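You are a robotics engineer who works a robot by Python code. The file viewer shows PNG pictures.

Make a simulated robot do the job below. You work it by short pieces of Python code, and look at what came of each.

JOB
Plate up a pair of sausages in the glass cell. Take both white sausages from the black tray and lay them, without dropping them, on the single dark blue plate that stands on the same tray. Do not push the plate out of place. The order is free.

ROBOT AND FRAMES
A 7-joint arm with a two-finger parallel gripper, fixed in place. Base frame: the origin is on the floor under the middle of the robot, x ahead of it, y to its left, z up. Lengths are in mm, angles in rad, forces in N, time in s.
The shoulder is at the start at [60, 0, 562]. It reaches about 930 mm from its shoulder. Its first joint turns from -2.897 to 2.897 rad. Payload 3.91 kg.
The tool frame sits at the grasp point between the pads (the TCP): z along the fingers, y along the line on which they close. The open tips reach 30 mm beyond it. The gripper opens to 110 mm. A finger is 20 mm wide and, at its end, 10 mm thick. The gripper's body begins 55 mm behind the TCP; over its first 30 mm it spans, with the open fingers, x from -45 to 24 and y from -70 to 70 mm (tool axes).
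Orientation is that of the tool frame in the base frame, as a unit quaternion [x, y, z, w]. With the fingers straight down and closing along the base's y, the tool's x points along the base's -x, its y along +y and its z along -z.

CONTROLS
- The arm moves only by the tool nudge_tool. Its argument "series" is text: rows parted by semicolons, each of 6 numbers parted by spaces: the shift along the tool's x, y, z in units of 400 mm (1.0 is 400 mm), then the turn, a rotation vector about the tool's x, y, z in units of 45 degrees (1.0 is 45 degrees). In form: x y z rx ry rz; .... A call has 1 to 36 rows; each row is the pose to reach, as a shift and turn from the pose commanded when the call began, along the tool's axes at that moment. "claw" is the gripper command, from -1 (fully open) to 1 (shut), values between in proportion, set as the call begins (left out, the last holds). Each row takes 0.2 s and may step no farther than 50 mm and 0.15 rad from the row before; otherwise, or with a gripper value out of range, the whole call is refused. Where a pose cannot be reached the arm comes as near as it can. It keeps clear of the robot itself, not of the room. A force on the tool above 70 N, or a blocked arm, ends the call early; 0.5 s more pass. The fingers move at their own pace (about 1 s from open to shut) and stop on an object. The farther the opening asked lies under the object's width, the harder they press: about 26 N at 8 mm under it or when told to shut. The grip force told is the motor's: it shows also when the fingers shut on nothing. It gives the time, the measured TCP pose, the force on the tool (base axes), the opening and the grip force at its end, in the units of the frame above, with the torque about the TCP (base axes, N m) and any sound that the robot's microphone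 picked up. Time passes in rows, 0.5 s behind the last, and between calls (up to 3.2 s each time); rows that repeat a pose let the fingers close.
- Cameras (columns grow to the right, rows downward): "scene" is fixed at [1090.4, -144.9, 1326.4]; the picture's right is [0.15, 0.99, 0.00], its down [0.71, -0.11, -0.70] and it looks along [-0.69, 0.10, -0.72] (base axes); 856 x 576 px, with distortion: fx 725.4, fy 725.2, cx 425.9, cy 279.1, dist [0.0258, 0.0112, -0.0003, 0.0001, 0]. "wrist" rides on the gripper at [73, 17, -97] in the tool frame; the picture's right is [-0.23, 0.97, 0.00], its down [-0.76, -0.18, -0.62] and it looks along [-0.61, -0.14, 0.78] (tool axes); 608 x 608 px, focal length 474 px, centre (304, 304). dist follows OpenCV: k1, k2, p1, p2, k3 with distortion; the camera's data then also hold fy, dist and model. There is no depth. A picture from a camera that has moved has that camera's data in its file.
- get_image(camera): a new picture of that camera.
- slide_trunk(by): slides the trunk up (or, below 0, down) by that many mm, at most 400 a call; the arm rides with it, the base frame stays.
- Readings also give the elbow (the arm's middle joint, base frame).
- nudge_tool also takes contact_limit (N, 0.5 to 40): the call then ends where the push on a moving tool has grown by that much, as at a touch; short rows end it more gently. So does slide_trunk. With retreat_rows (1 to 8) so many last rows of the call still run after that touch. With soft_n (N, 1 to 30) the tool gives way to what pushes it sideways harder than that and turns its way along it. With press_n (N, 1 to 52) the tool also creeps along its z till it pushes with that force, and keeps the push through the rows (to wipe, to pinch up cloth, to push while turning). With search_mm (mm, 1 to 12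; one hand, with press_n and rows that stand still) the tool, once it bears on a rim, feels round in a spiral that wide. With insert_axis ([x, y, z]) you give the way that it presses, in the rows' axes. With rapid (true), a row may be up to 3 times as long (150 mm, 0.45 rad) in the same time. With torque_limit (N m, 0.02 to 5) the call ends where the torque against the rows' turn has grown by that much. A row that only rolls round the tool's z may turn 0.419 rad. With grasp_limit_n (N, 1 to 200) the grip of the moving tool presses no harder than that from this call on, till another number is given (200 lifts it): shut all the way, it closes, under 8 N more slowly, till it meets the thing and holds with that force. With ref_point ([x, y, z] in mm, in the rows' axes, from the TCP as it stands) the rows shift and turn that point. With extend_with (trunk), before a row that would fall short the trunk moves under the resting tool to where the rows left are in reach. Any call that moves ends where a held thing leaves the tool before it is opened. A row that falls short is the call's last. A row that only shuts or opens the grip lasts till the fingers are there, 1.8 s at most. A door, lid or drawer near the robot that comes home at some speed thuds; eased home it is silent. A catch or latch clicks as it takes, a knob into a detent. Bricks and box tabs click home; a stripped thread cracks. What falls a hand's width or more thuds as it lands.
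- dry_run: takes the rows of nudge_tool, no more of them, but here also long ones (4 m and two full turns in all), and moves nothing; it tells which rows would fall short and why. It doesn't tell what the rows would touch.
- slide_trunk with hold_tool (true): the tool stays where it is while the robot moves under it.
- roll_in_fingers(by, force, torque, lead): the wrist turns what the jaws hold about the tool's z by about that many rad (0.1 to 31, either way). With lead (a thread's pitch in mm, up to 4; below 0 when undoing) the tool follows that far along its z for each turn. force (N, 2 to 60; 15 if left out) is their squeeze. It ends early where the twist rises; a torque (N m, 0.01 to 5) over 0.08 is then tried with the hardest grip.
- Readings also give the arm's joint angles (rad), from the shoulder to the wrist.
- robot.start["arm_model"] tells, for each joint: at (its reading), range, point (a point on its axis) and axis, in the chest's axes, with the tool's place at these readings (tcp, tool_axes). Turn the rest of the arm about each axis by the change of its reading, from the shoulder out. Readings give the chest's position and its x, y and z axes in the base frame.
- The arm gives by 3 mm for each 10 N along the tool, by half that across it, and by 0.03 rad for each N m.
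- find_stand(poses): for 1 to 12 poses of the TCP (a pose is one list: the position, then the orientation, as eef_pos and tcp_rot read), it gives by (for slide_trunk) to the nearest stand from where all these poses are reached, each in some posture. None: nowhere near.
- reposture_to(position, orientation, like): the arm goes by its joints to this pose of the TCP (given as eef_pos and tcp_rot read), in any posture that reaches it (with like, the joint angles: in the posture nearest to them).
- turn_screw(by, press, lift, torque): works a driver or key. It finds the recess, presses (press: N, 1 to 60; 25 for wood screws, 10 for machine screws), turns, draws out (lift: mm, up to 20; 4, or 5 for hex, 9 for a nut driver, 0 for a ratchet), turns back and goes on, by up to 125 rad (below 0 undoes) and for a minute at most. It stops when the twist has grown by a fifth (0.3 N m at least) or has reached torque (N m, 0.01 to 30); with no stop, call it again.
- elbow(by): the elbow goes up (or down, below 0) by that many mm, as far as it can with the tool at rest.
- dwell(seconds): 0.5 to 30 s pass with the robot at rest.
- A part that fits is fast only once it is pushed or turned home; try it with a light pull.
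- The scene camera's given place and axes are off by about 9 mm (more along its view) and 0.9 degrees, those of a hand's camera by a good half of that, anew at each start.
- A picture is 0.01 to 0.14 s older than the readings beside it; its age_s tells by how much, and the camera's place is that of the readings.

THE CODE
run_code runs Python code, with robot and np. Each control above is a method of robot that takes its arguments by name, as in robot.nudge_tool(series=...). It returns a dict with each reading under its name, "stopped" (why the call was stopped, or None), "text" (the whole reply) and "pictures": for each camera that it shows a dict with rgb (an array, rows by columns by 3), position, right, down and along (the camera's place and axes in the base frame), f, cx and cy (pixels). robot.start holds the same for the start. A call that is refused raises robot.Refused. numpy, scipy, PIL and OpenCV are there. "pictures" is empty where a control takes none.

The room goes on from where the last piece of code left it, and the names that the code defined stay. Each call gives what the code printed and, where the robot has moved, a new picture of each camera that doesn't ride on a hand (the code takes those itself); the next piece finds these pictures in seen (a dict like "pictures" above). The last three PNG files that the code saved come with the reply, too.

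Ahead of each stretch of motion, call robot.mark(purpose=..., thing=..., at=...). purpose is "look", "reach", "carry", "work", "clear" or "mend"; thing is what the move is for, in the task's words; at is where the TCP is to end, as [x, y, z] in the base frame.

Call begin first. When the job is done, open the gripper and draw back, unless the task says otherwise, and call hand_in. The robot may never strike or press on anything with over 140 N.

Request:
begin()

```text
The code runs in /workdir/runs/start0.
clock: 0.0
eef_pos: [276.1, -277.4, 901.1]
tcp_rot: [0.0, 1.0, 0.001, -0.001]
force: [-0.2, -0.2, 0.2]
ft_torque: [-0.03, 0.05, -0.05]
width: 109.9
grasp_force: 0.1
joint angles: [0.876, 0.028, -0.037, 1.134, 0.002, 1.979, -0.913]
elbow: [90.6, -40.3, 935.5]
trunk travel left (down, up): [-117.0, 73.0]
chest position: [0.7, -0.7, 562.1]
chest axes: [[1.0, 0.0, -0.0005], [0.0, 1.0, 0.0001], [0.0005, -0.0001, 1.0]]
at 0 s; pictures: scene
```

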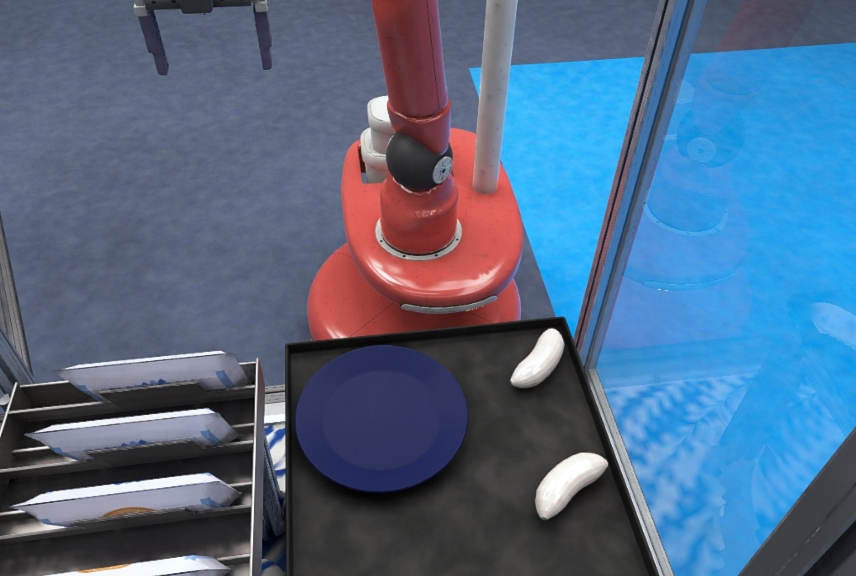

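```python
from PIL import Image
import cv2
print({k:v for k,v in robot.start.items() if k not in('pictures','text')})
s=robot.get_image(camera='scene'); w=robot.get_image(camera='wrist')
S=s['pictures']['scene']; W=w['pictures']['wrist']
for P in (S,W): print({k:v for k,v in P.items() if k!='rgb'})
Image.fromarray(S['rgb']).resize((1712,1152),Image.LANCZOS).save('s0.png')
Image.fromarray(W['rgb']).save('w0.png')
```

```text
{'stopped': None, 'clock': 0.0, 'eef_pos': [276.1, -277.4, 901.1], 'tcp_rot': [0.0, 1.0, 0.001, -0.001], 'force': [-0.2, -0.2, 0.2], 'ft_torque': [-0.03, 0.05, -0.05], 'width': 109.9, 'grasp_force': 0.1, 'joint angles': [0.876, 0.028, -0.037, 1.134, 0.002, 1.979, -0.913], 'elbow': [90.6, -40.3, 935.5], 'trunk travel left (down, up)': [-117.0, 73.0], 'chest position': [0.7, -0.7, 562.1], 'chest axes': [[1.0, 0.0, -0.0005], [0.0, 1.0, 0.0001], [0.0005, -0.0001, 1.0]], 'arm_model': {'at': [0.87668, 0.02775, -0.03648, 1.13464, 0.00105, 1.9792, -0.91281], 'range': [[-2.86234, 2.86234], [-1.46608, 2.05949], [-2.56563, 2.56563], [0.03491, 2.56563], [-2.86234, 2.86234], [-2.00713, 2.00713], [-3.00197, 3.00197]], 'point': [[59.8, 0.1, -167.2], [59.7, 0.1, 0.3], [61.6, -2.3, 112.5], [89.4, -38.0, 373.5], [142.2, -106.3, 452.3], [274.1, -276.9, 545.8], [274.1, -276.9, 475.8]], 'axis': [[0.0005, -0.0001, -1.0], [0.7686, 0.6398, 0.0003], [0.0173, -0.0212, 0.9996], [0.7914, 0.6113, -0.0007], [0.5611, -0.726, 0.3976], [0.7912, 0.6116, 0.0003], [0.0005, -0.0002, -1.0]], 'slides': [False, False, False, False, False, False, False], 'tcp': [274.2, -276.9, 340.8], 'tool_axes': [[-1.0, -0.0001, -0.0005], [-0.0001, 1.0, -0.0002], [0.0005, -0.0002, -1.0]]}}
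{'position': array([1090.4, -144.9, 1326.4]), 'right': array([0.1481, 0.989 , 0.    ]), 'down': array([ 0.7087, -0.1061, -0.6975]), 'along': array([-0.6898,  0.1033, -0.7166]), 'f': 725.4, 'cx': 425.9, 'cy': 279.1, 'fy': 725.2, 'dist': array([ 0.0258,  0.0112, -0.0003,  0.0001,  0.    ]), 'model': 'radial', 'age_s': 0.102}
{'position': array([ 201.4, -259.9,  998.3]), 'right': array([2.268e-01, 9.740e-01, 9.000e-04]), 'down': array([ 0.7622, -0.178 ,  0.6224]), 'along': array([ 0.6063, -0.1405, -0.7827]), 'f': 474.1, 'cx': 304.0, 'cy': 304.0, 'age_s': 0.111}
at 0 s; pictures: s0.png, w0.png
```

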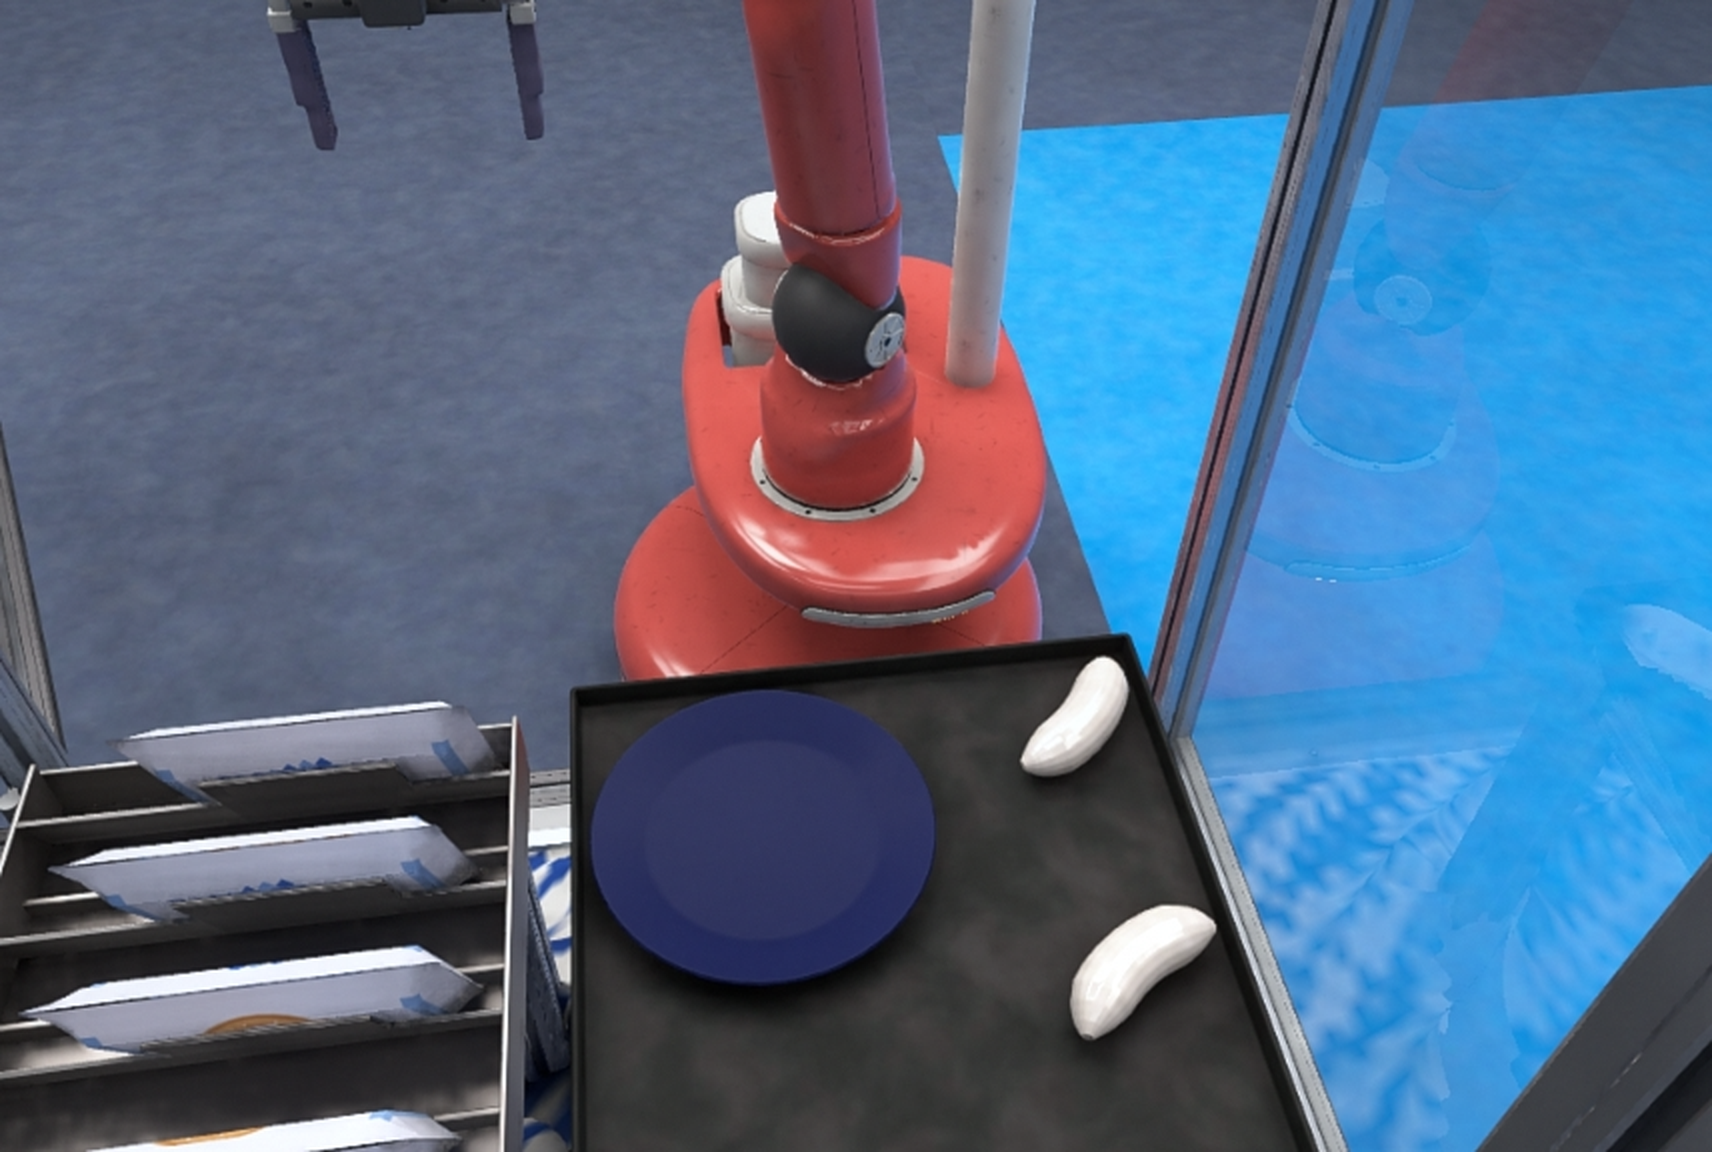

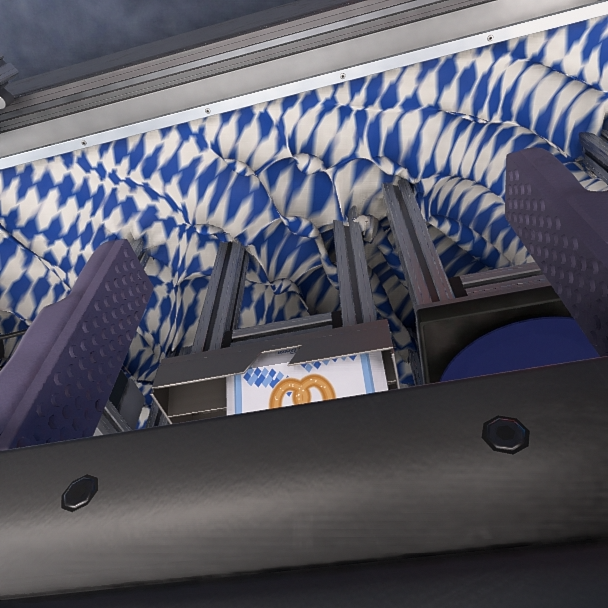

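```python
def ray(P,u,v):
    if 'dist' in P:
        K=np.array([[P['f'],0,P['cx']],[0,P['fy'],P['cy']],[0,0,1]])
        x,y=cv2.undistortPoints(np.array([[[u,v]]],float),K,np.array(P['dist']))[0,0]
    else:
        x,y=(u-P['cx'])/P['f'],(v-P['cy'])/P['f']
    d=np.array(P['along'])+x*np.array(P['right'])+y*np.array(P['down'])
    return np.array(P['position'],float),d/np.linalg.norm(d)
def onz(P,u,v,z):
    o,d=ray(P,u,v); return o+d*(z-o[2])/d[2]
def tri(obs):
    A=np.zeros((3,3));b=np.zeros(3);rs=[ray(*o) for o in obs]
    for o,d in rs:
        M=np.eye(3)-np.outer(d,d);A+=M;b+=M@o
    p=np.linalg.solve(A,b)
    return p,[float(np.linalg.norm(np.cross(p-o,d))) for o,d in rs]
def proj(P,p):
    q=np.array(p,float)-P['position'];z=q@P['along'];x=q@P['right']/z;y=q@P['down']/z
    if 'dist' in P:
        k=P['dist'];r2=x*x+y*y;c=1+k[0]*r2+k[1]*r2*r2
        x,y=x*c+2*k[2]*x*y+k[3]*(r2+2*x*x),y*c+k[2]*(r2+2*y*y)+2*k[3]*x*y
    return np.array([P['cx']+P['f']*x,P['cy']+P.get('fy',P['f'])*y]).T
def crop(P,x0,y0,x1,y1,s,name,g=1.0):
    a=P['rgb'][y0:y1,x0:x1]
    a=(255*(a/255.)**g).astype(np.uint8)
    Image.fromarray(a).resize(((x1-x0)*s,(y1-y0)*s),Image.BICUBIC).save(name)
np.set_printoptions(precision=1,suppress=True)
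print(tri([(S,286,345),(W,416,308)]))
print(tri([(S,257.5,358.5),(W,387,320)]))
print('tips',proj(S,[276.1,-277.4-60,871]),proj(S,[276.1,-277.4+60,871]))
crop(S,230,300,480,510,5,'a.png',0.6)
crop(W,360,250,608,420,5,'b.png',0.6)
crop(S,480,300,680,540,5,'c.png',0.8)
```

```text
(array([ 511.8, -224.7,  637.3]), [5.811878566738479, 5.811878566738335])
(array([ 524.8, -256.7,  633.5]), [8.387356811922725, 8.387356811922745])
tips [164.6  78.2] [266.9  71. ]
at 0 s; pictures: a.png, b.png, c.png
```

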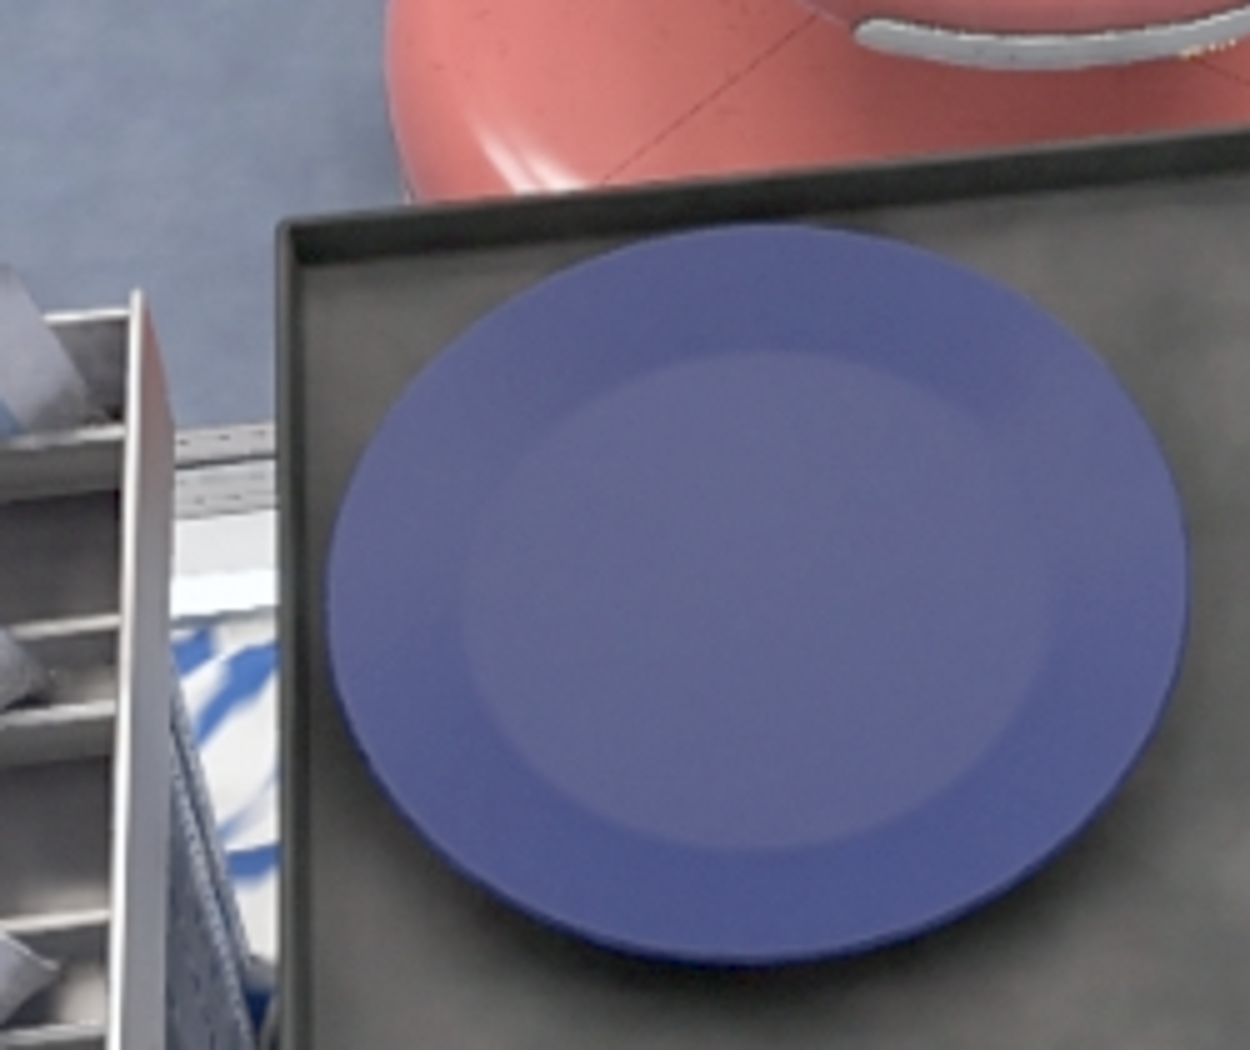

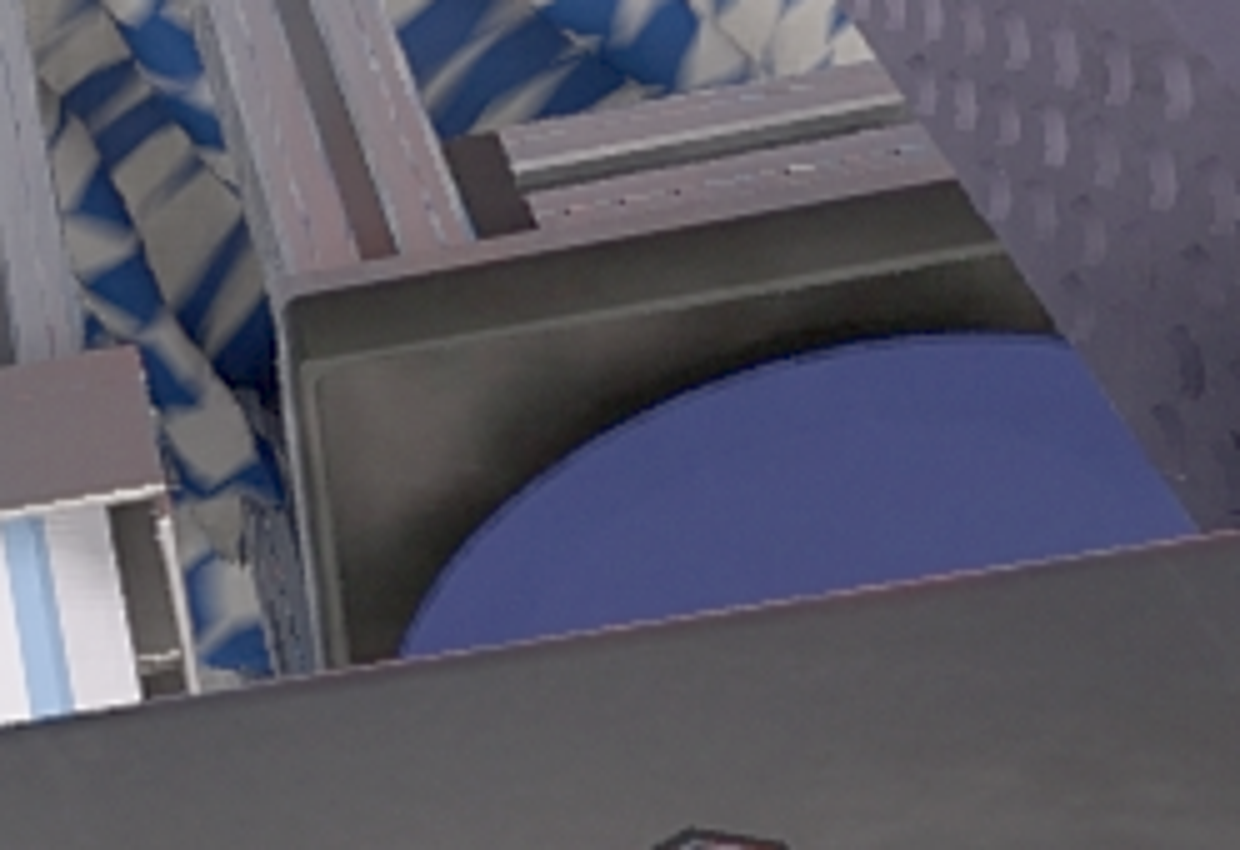

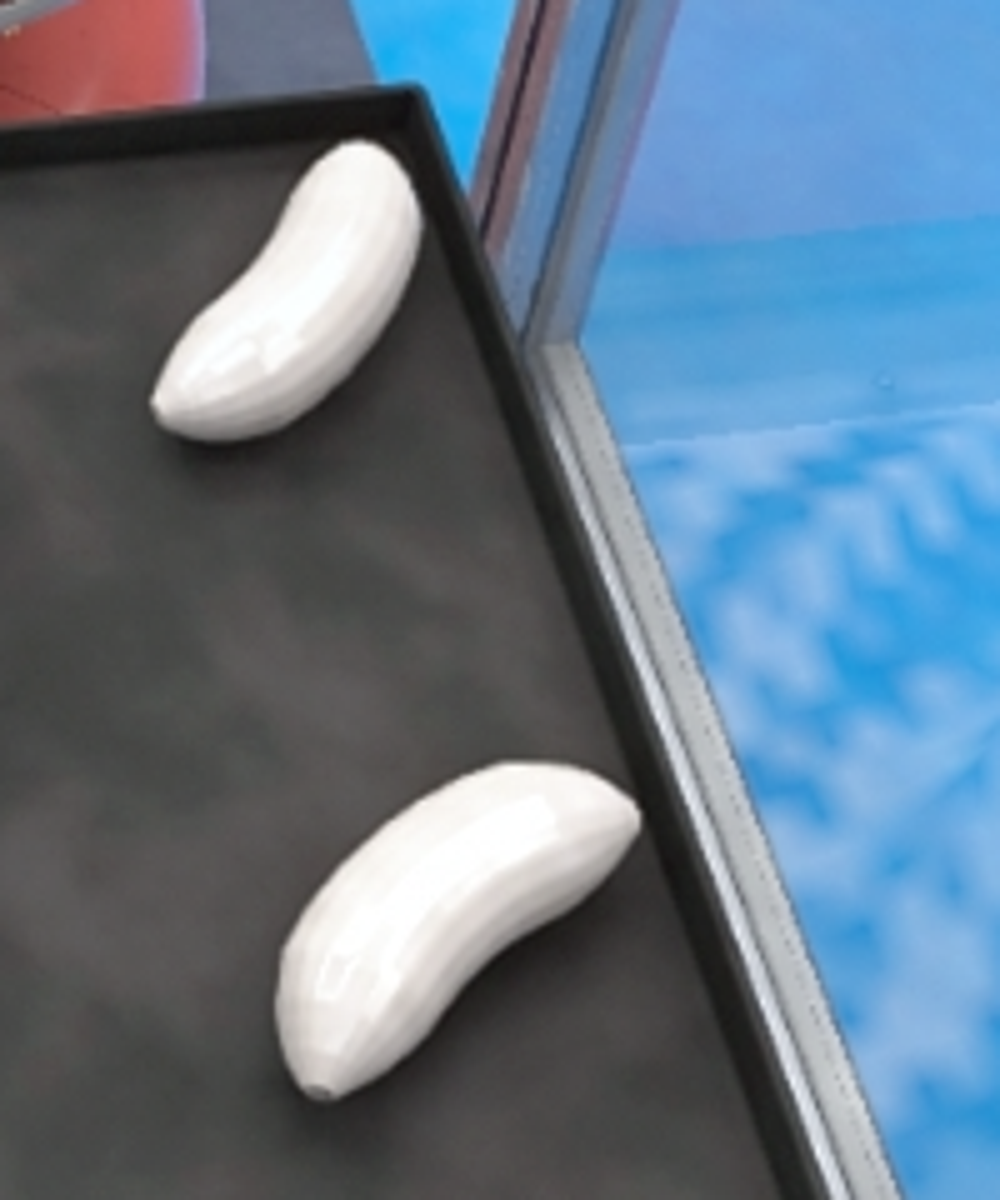

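```python
print(tri([(S,285.2,344),(W,420,322)]))
print(tri([(S,257.5,358.5),(W,392,351)]))
for z in (640,655):
  print('z',z)
  for n,(u,v) in dict(c0=(285.2,344),c1=(564,316.5),l=(287,575),r=(656,575),pl=(296,420),pr=(467,414),pt=(384,344.5),pb=(380,492),A0=(510.5,381),A1=(554,328),Am=(543,362),B0=(543.5,518),B1=(607.5,463.5),Bm=(566,479),post=(590,369),rail=(670,575)).items():
    print(n,onz(S,u,v,z))
crop(S,520,0,856,400,3,'a.png',0.8)
crop(S,110,0,310,100,6,'b.png',0.8)
# post lines: vertical plane
for (u,v) in [(575,338),(660,0),(596,368),(706,0)]:
    print((u,v),[onz(S,u,v,z) for z in (500,600,700,900,1000)])
```

```text
(array([ 520. , -224. ,  649.2]), [6.018691339166217, 6.018691339166176])
(array([ 544.7, -255. ,  657.6]), [5.874893297766745, 5.8748932977668575])
z 640
c0 [ 513.1 -231.1  640. ]
c1 [520.2 115.9 640. ]
l [ 794.9 -232.9  640. ]
r [845.8 110.5 640. ]
pl [ 624.  -220.7  640. ]
pr [644.5 -31.7 640. ]
pt [ 531.7 -112.7  640. ]
pb [ 724.  -137.6  640. ]
A0 [607.5  26.7 640. ]
A1 [536.7  98.4 640. ]
Am [586.1  71.2 640. ]
B0 [775.9  20.8 640. ]
B1 [726.8 103.4 640. ]
Bm [737.9  55.  640. ]
post [604.3 123.1 640. ]
rail [847.6 123.4 640. ]
z 655
c0 [ 525.7 -229.2  655. ]
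c1 [532.7 110.2 655. ]
l [ 801.4 -231.   655. ]
r [851.1 104.9 655. ]
pl [ 634.2 -219.1  655. ]
pr [654.3 -34.2 655. ]
pt [ 543.9 -113.4  655. ]
pb [ 732.  -137.8  655. ]
A0 [618.1  23.  655. ]
A1 [548.8  93.1 655. ]
Am [597.2  66.5 655. ]
B0 [782.8  17.1 655. ]
B1 [734.8  98.  655. ]
Bm [745.6  50.7 655. ]
post [614.9 117.2 655. ]
rail [852.9 117.6 655. ]
(575, 338) [array([447.1, 173.3, 500. ]), array([524.9, 134.8, 600. ]), array([602.8,  96.3, 700. ]), array([758.5,  19.3, 900. ]), array([ 836.3,  -19.2, 1000. ])]
(660, 0) [array([-585.7,  700.7,  500. ]), array([-382.9,  598.4,  600. ]), array([-180.1,  496. ,  700. ]), array([225.6, 291.4, 900. ]), array([ 428.4,  189.1, 1000. ])]
(596, 368) [array([504.7, 186.7, 500. ]), array([575.6, 146.6, 600. ]), array([646.4, 106.5, 700. ]), array([788.2,  26.2, 900. ]), array([ 859.1,  -13.9, 1000. ])]
(706, 0) [array([-566.6,  813.1,  500. ]), array([-366.1,  697.2,  600. ]), array([-165.6,  581.2,  700. ]), array([235.4, 349.4, 900. ]), array([ 435.9,  233.5, 1000. ])]
at 0 s; pictures: a.png, b.png
```

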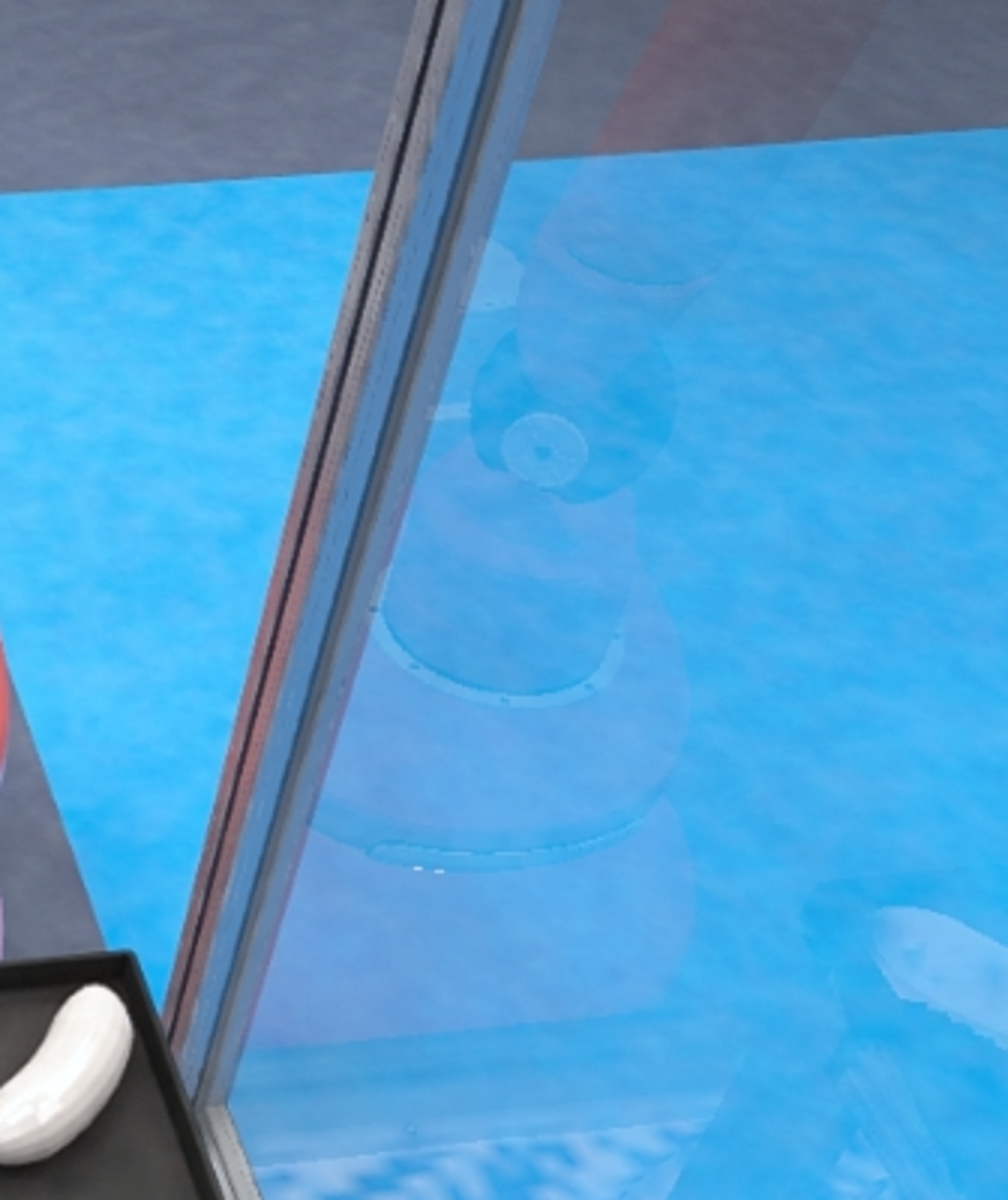

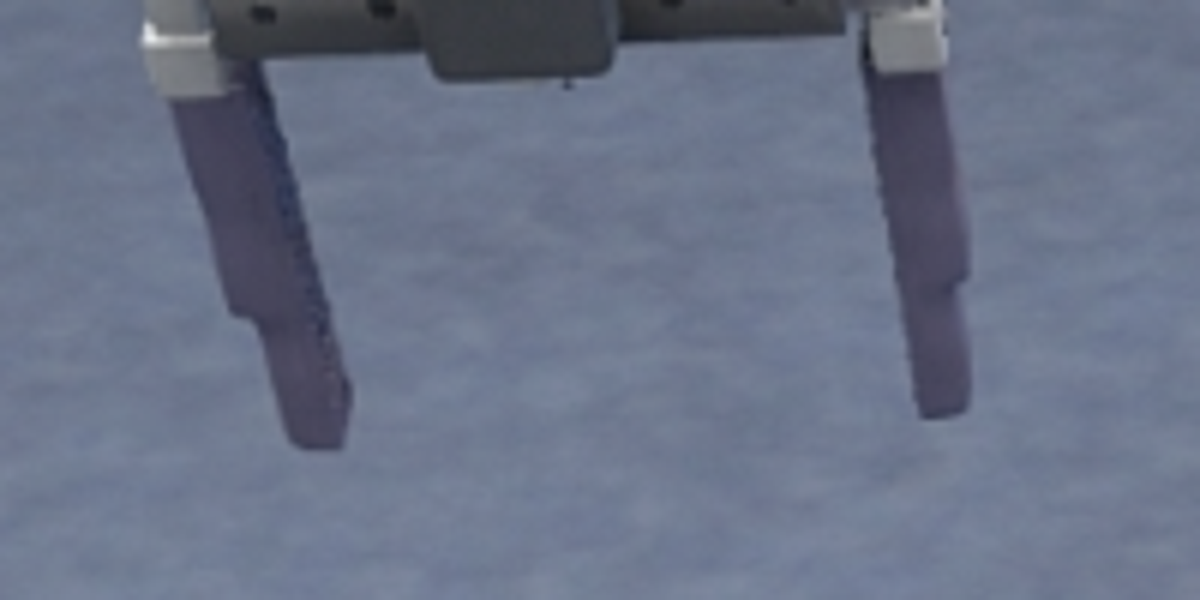

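```python
print(proj(S,[60,0,562]))
print(onz(S,419,161,562),onz(S,711,141,562))
print(onz(S,443,171,562),onz(S,701.5,149.5,562))
print(onz(S,554,329,655),onz(S,815,304,655))
def ony(P,u,v,y):
    o,d=ray(P,u,v); return o+d*(y-o[1])/d[1]
for y in (170,190,210,230,250):
    print(y,[ony(S,u,v,y) for (u,v) in [(575,338),(660,0),(588,369),(596,368),(706,0),(672,575)]])
print('left post',[[onz(S,u,v,z) for (u,v) in [(0,212),(32,374)]] for z in (200,300,400,500)])
print('sill',tri([(S,275,416),(W,343,76)]),onz(W,343,76,200),onz(W,343,76,300),onz(S,275,416,200),onz(S,275,416,300))
crop(S,600,250,856,576,4,'a.png',1.0)
crop(S,0,200,300,576,3,'b.png',0.8)
```

```text
[420.6 158. ]
[ 68.2  -4.  562. ] [ 88.6 522.  562. ]
[102.5  32.8 562. ] [110.3 494.9 562. ]
[550.4  92.6 655. ] [558.3 422.5 655. ]
170 [array([453.7, 170. , 508.6]), array([ 466.2,  170. , 1018.6]), array([513.8, 170. , 512.9]), array([534.2, 170. , 541.6]), array([ 545.7,  170. , 1054.7]), array([807.7, 170. , 526.4])]
190 [array([413.3, 190. , 456.6]), array([426.6, 190. , 999.1]), array([477.2, 190. , 461.2]), array([498.9, 190. , 491.8]), array([ 511.1,  190. , 1037.5]), array([789.8, 190. , 475.5])]
210 [array([372.9, 210. , 404.7]), array([386.9, 210. , 979.5]), array([440.6, 210. , 409.5]), array([463.5, 210. , 441.9]), array([ 476.5,  210. , 1020.2]), array([771.8, 210. , 424.7])]
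230 [array([332.4, 230. , 352.7]), array([347.3, 230. , 960. ]), array([404. , 230. , 357.8]), array([428.2, 230. , 392.1]), array([ 441.9,  230. , 1003. ]), array([753.9, 230. , 373.9])]
250 [array([292. , 250. , 300.8]), array([307.6, 250. , 940.5]), array([367.4, 250. , 306.2]), array([392.9, 250. , 342.3]), array([407.3, 250. , 985.7]), array([735.9, 250. , 323.1])]
left post [[array([-360.3, -941.8,  200. ]), array([ 144.9, -762.9,  200. ])], [array([-231.5, -871. ,  300. ]), array([ 228.8, -708.1,  300. ])], [array([-102.7, -800.3,  400. ]), array([ 312.8, -653.2,  400. ])], [array([  26.1, -729.5,  500. ]), array([ 396.7, -598.3,  500. ])]]
sill (array([ 373.5, -268.3,  296.7]), [25.140394454460427, 25.14039445446049]) [ 392.1 -241.3  200. ] [ 368.2 -243.6  300. ] [ 310.7 -307.   200. ] [ 379.9 -292.6  300. ]
at 0 s; pictures: a.png, b.png
```

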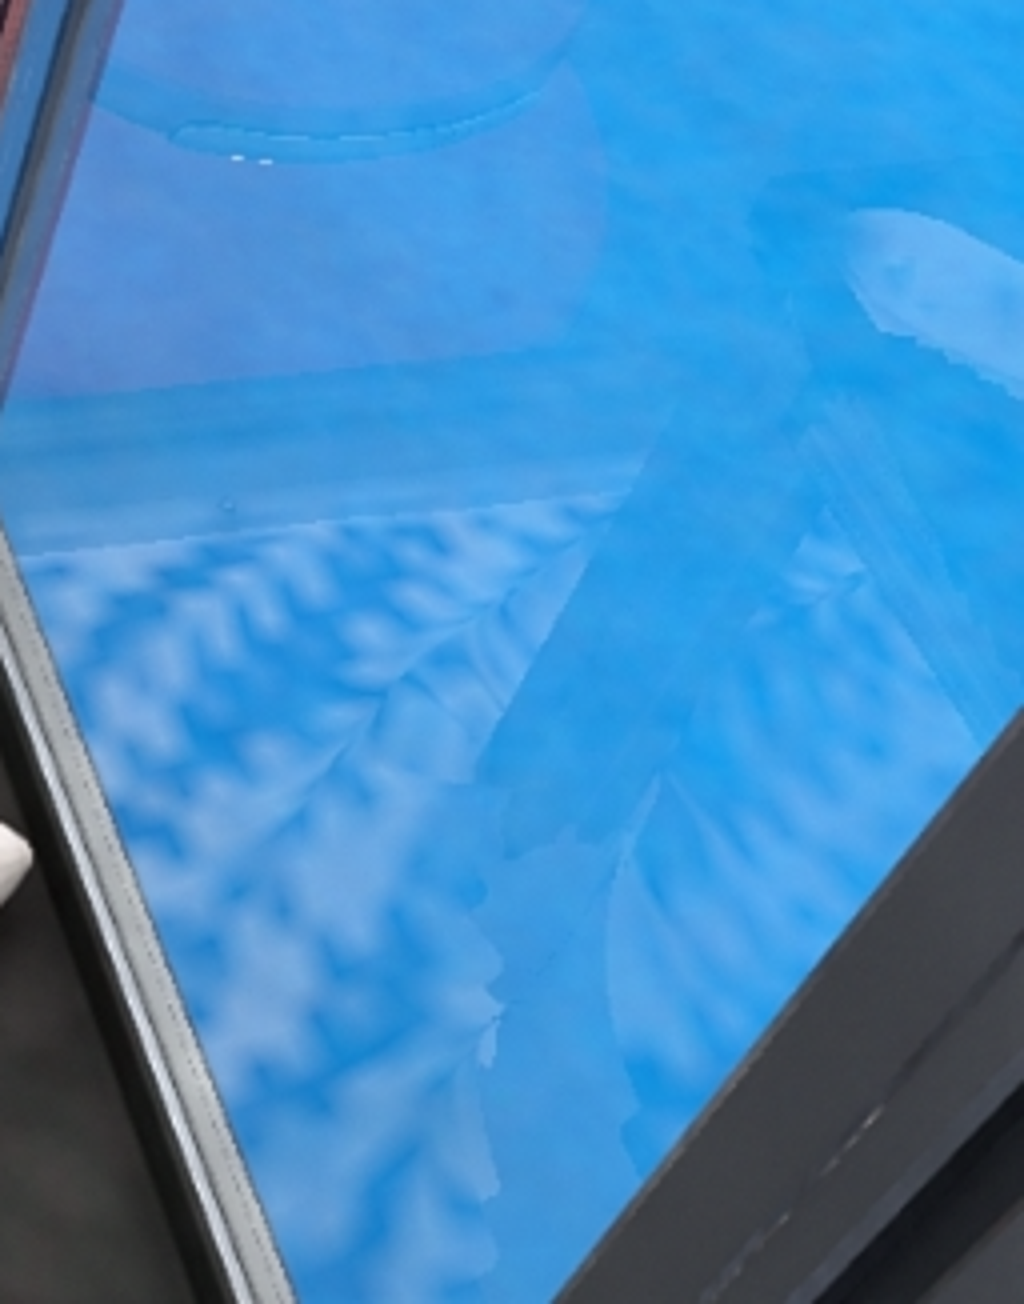

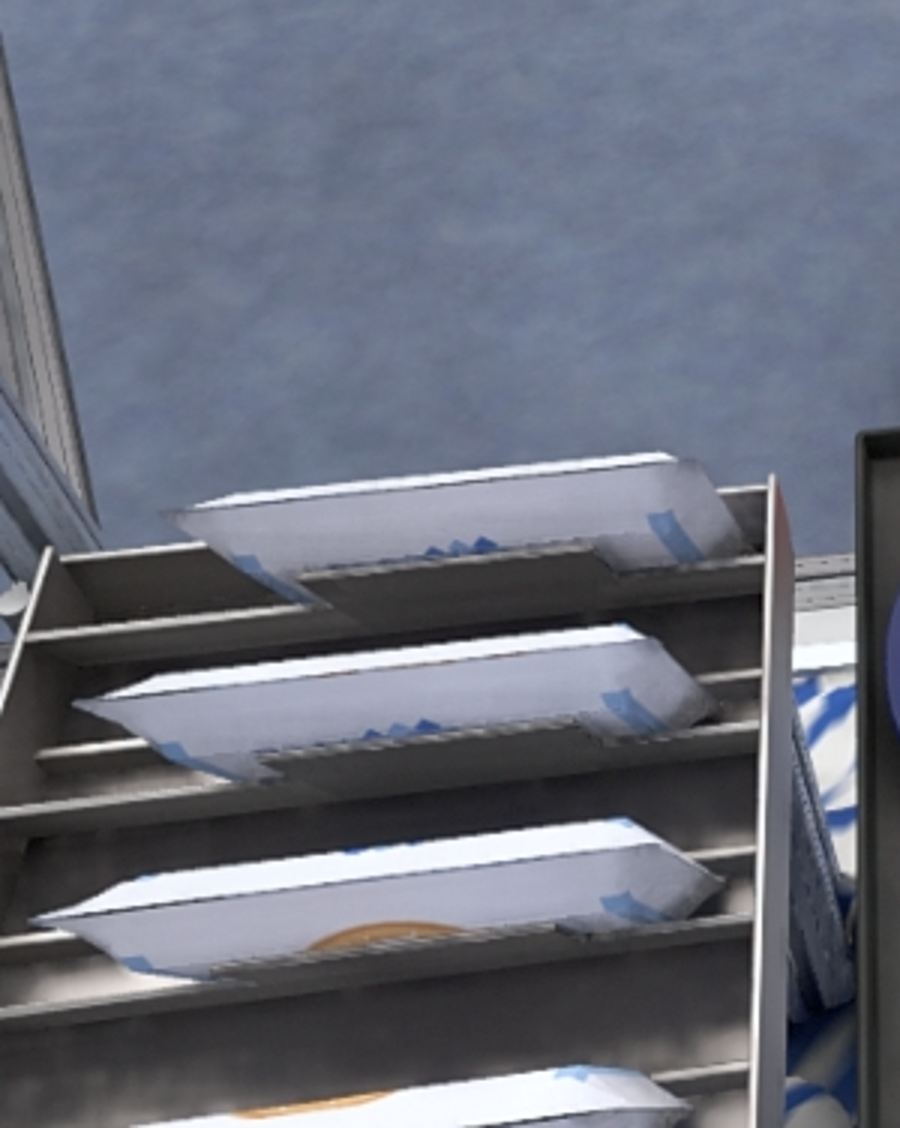

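```python
from scipy.spatial.transform import Rotation as R, Slerp
R0=R.from_quat([0,1,0,0])
def ori(yaw,ty=0,tx=0):
    # yaw about base z; ty about tool y (closing axis), tx about tool x (deg)
    return R.from_euler('z',yaw,degrees=True)*R0*R.from_euler('x',tx,degrees=True)*R.from_euler('y',ty,degrees=True)
cur_p=np.array(robot.start['eef_pos']);cur_R=R.from_quat(robot.start['tcp_rot'])
def rows(poses,p0=None,r0=None):
    p0=cur_p if p0 is None else p0; r0=cur_R if r0 is None else r0
    out=[]
    for p,r in poses:
        d=r0.inv().apply(np.array(p)-p0)/400; a=(r0.inv()*r).as_rotvec()/(np.pi/4)
        out.append(' '.join('%.5f'%x for x in (*d,*a)))
    return '; '.join(out)
print(ori(-60,-15,0).apply([0,0,-205]),ori(-60,0,-8).apply([0,0,-205]))
for nm,p,r in [('Apre',[595,65,780],ori(-45)),('A',[595,65,670],ori(-45)),('B',[745,52,670],ori(-60)),('Bt',[745,52,670],ori(-60,-15,-6)),('Bt2',[745,52,670],ori(-60,-20,-8)),('Bpre',[715,70,750],ori(-60,-20,-8))]:
    print(nm,robot.dry_run(series=rows([(p,r)]))['text'])
    print('   ',robot.find_stand(poses=[list(map(float,p))+list(map(float,r.as_quat()))])['text'])
```

```text
[-26.5  45.9 198. ] [-24.7 -14.3 203. ]
Apre every row is in reach
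    by: 0.0
A every row is in reach
    by: 0.0
B would fall short: row 1 (row 1: the arm is stretched; short by 54.0 mm and 0.105 rad; no clear posture reaches the last pose from here; it does with the tool turned by [0.262, -0.454, 0.0] rad about the base axes; with extend_with the robot looks for a place from which the rows are in reach)
    by: None
Bt every row is in reach
    by: None
Bt2 every row is in reach
    by: None
Bpre every row is in reach
    by: None
at 0 s; pictures: scene
```

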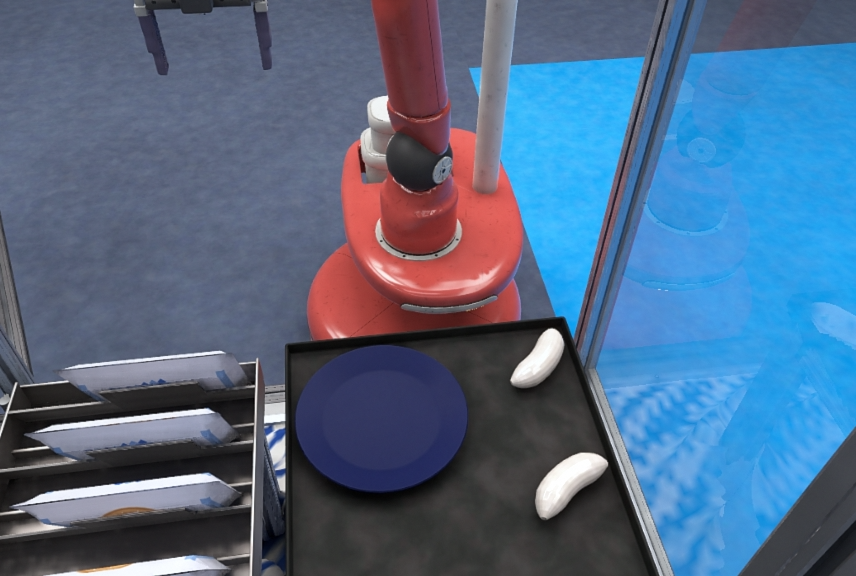

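```python
from math import comb
def bez(pts,n=200):
    pts=np.array(pts,float);k=len(pts)-1;t=np.linspace(0,1,n)[:,None]
    return sum(comb(k,i)*t**i*(1-t)**(k-i)*pts[i] for i in range(k+1))
def path(pts,r1,n,rspan=(0,1)):
    c=bez([cur_p]+list(pts));L=np.r_[0,np.cumsum(np.linalg.norm(np.diff(c,axis=0),axis=1))]
    t=np.arange(1,n+1)/n;s=0.5-0.5*np.cos(np.pi*t)
    sl=Slerp([0,1],R.concatenate([cur_R,r1]))
    out=[]
    for x in s:
        a=np.clip((x-rspan[0])/(rspan[1]-rspan[0]),0,1)
        out.append((np.array([np.interp(x*L[-1],L,c[:,i]) for i in range(3)]),sl(a)))
    return out
def claw(w): return 1-2*w/110
def go(poses,**kw):
    global cur_p,cur_R
    r=robot.nudge_tool(series=rows(poses),**kw)
    if r['stopped'] is None: cur_p,cur_R=np.array(poses[-1][0]),poses[-1][1]
    else: cur_p,cur_R=np.array(r['eef_pos']),R.from_quat(r['tcp_rot'])
    print(r['text']); return r
ps=path([[560,30,865],[592,62,770]],ori(-43),18)
print(robot.dry_run(series=rows(ps))['text'])
robot.mark(purpose='reach',thing='near white sausage',at=[595,65,670])
r1=go(ps,claw=claw(58))
W1=robot.get_image(camera='wrist')['pictures']['wrist'];S1=robot.get_image(camera='scene')['pictures']['scene']
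crop(W1,0,0,608,608,2,'w1.png')
```

```text
every row is in reach
clock: 4.6
eef_pos: [592.7, 62.0, 771.8]
tcp_rot: [0.366, 0.931, -0.003, 0.002]
force: [-0.6, 0.4, -0.3]
ft_torque: [0.01, 0.02, 0.03]
width: 57.8
grasp_force: 0.1
joint angles: [0.058, 0.468, 0.318, 0.941, -0.15, 1.747, 0.949]
elbow: [261.6, -0.1, 878.0]
joints allow a turn about the tool's z of: [2.094, -4.189]
trunk travel left (down, up): [-117.0, 73.0]
chest position: [1.7, 0.6, 562.4]
chest axes: [[1.0, 0.0, -0.0025], [0.0, 1.0, -0.0012], [0.0025, 0.0012, 1.0]]
at 5 s; pictures: scene, w1.png
```

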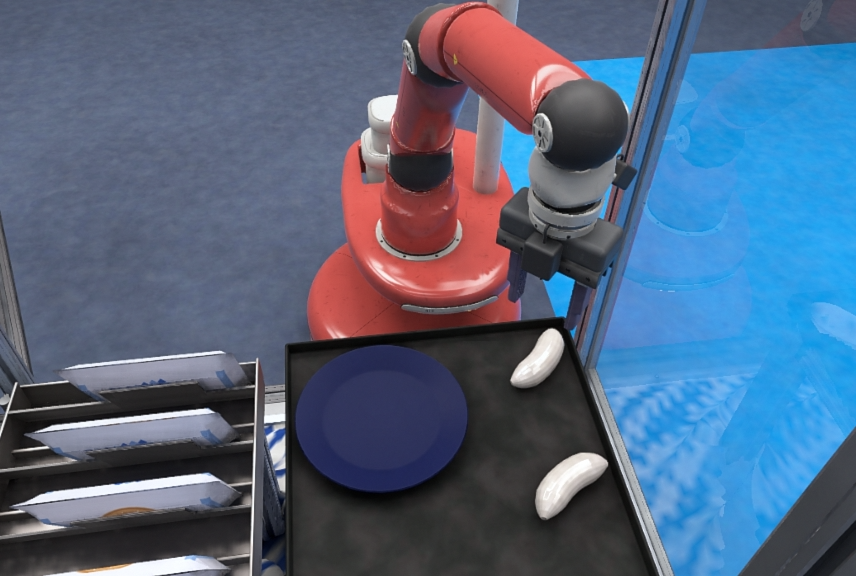

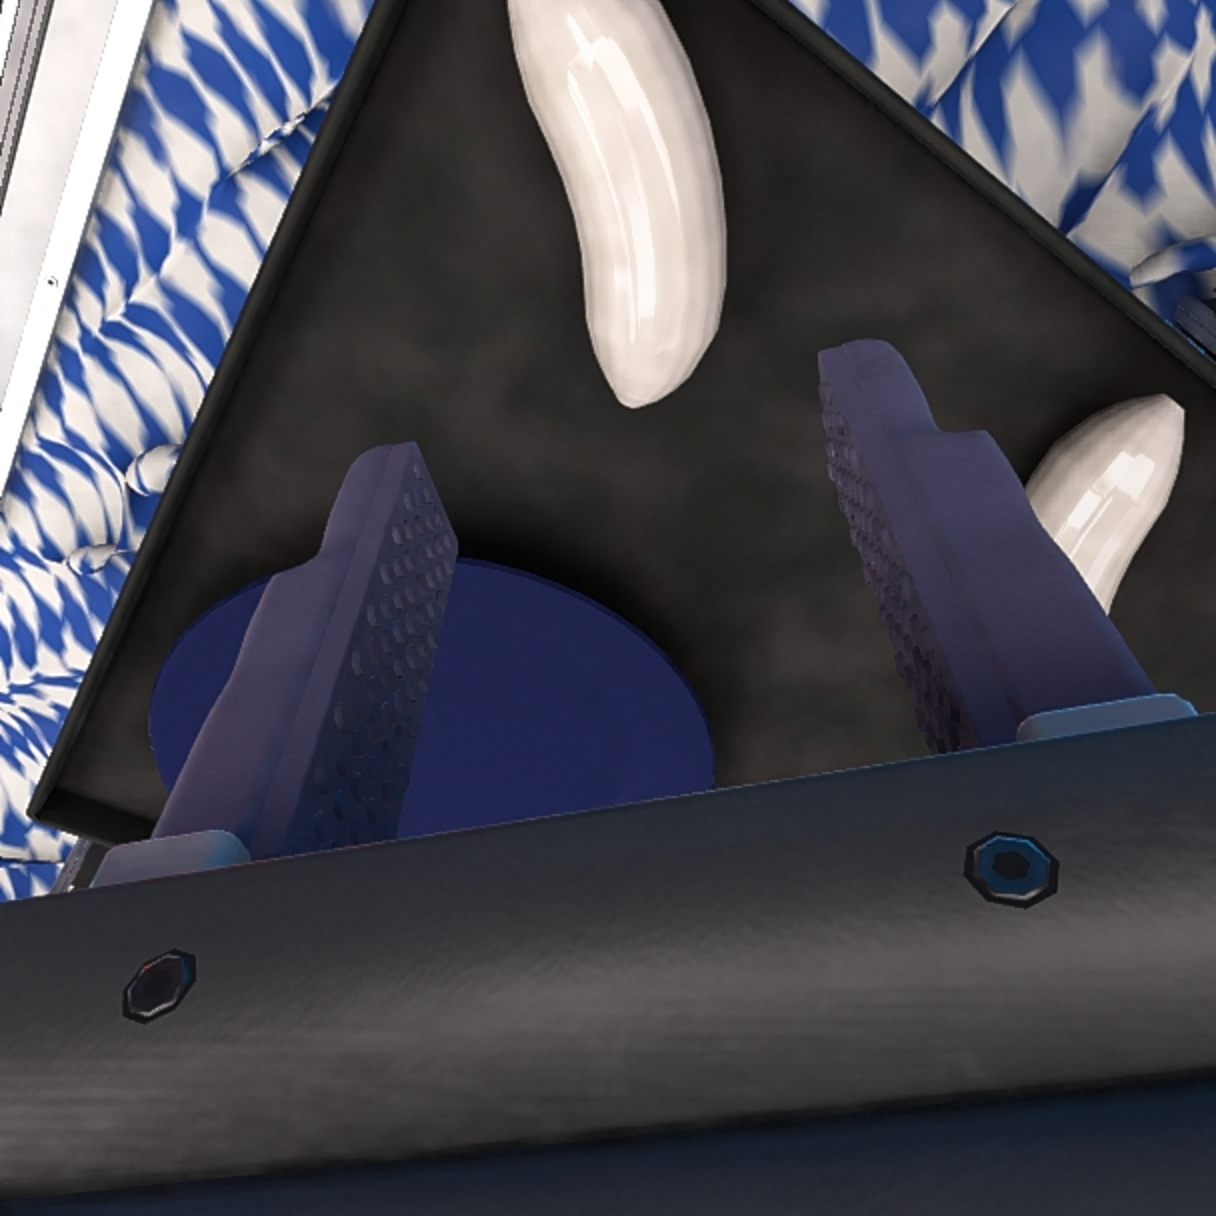

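```python
print({k:v for k,v in W1.items() if k!='rgb'})
print('c0',tri([(S,285.2,344),(W,420,322),(W1,13.5,406)]),tri([(W,420,322),(W1,13.5,406)]))
print('A0',tri([(S,510.5,381),(W1,315,203)]))
print('B1',tri([(S,607.8,463.5),(W1,588,200)]))
crop(S1,480,220,640,400,7,'a.png',0.6)
crop(W1,0,0,400,460,3,'b.png',0.55)
crop(W1,300,0,608,400,3,'c.png',0.55)
def toolpt(r,q): return np.array(r['eef_pos'])+R.from_quat(r['tcp_rot']).apply(q)
for q in [(10,-29,30),(-10,-29,30),(10,29,30),(-10,29,30),(0,-34,30),(0,34,30)]:
    print(q,proj(W1,toolpt(r1,q)),proj(S1,toolpt(r1,q)))
```

```text
{'position': array([549.7, 124. , 869.1]), 'right': array([0.8, 0.6, 0. ]), 'down': array([ 0.4, -0.6,  0.6]), 'along': array([ 0.4, -0.5, -0.8]), 'f': 474.1, 'cx': 304.0, 'cy': 304.0, 'age_s': 0.116}
c0 (array([ 524.1, -223.5,  648. ]), [7.085733116867092, 6.5084834052758955, 4.716616022908815]) (array([ 526.3, -219. ,  646.4]), [3.7095079641908706, 3.709507964190797])
A0 (array([615.6,  29. , 646.8]), [5.031743233891674, 5.03174323389167])
B1 (array([731.1, 107.6, 645.9]), [6.000403719501314, 6.000403719501246])
(10, -29, 30) [206.1 225.8] [527.8 293.1]
(-10, -29, 30) [227.4 277.9] [518.9 304.1]
(10, 29, 30) [396.8 185.4] [575.5 315.6]
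(-10, 29, 30) [403.5 243.6] [567.1 327.2]
(0, -34, 30) [202.3 256. ] [519.4 296.6]
(0, 34, 30) [417.  212.3] [575.6 323.4]
at 5 s; pictures: a.png, b.png, c.png
```

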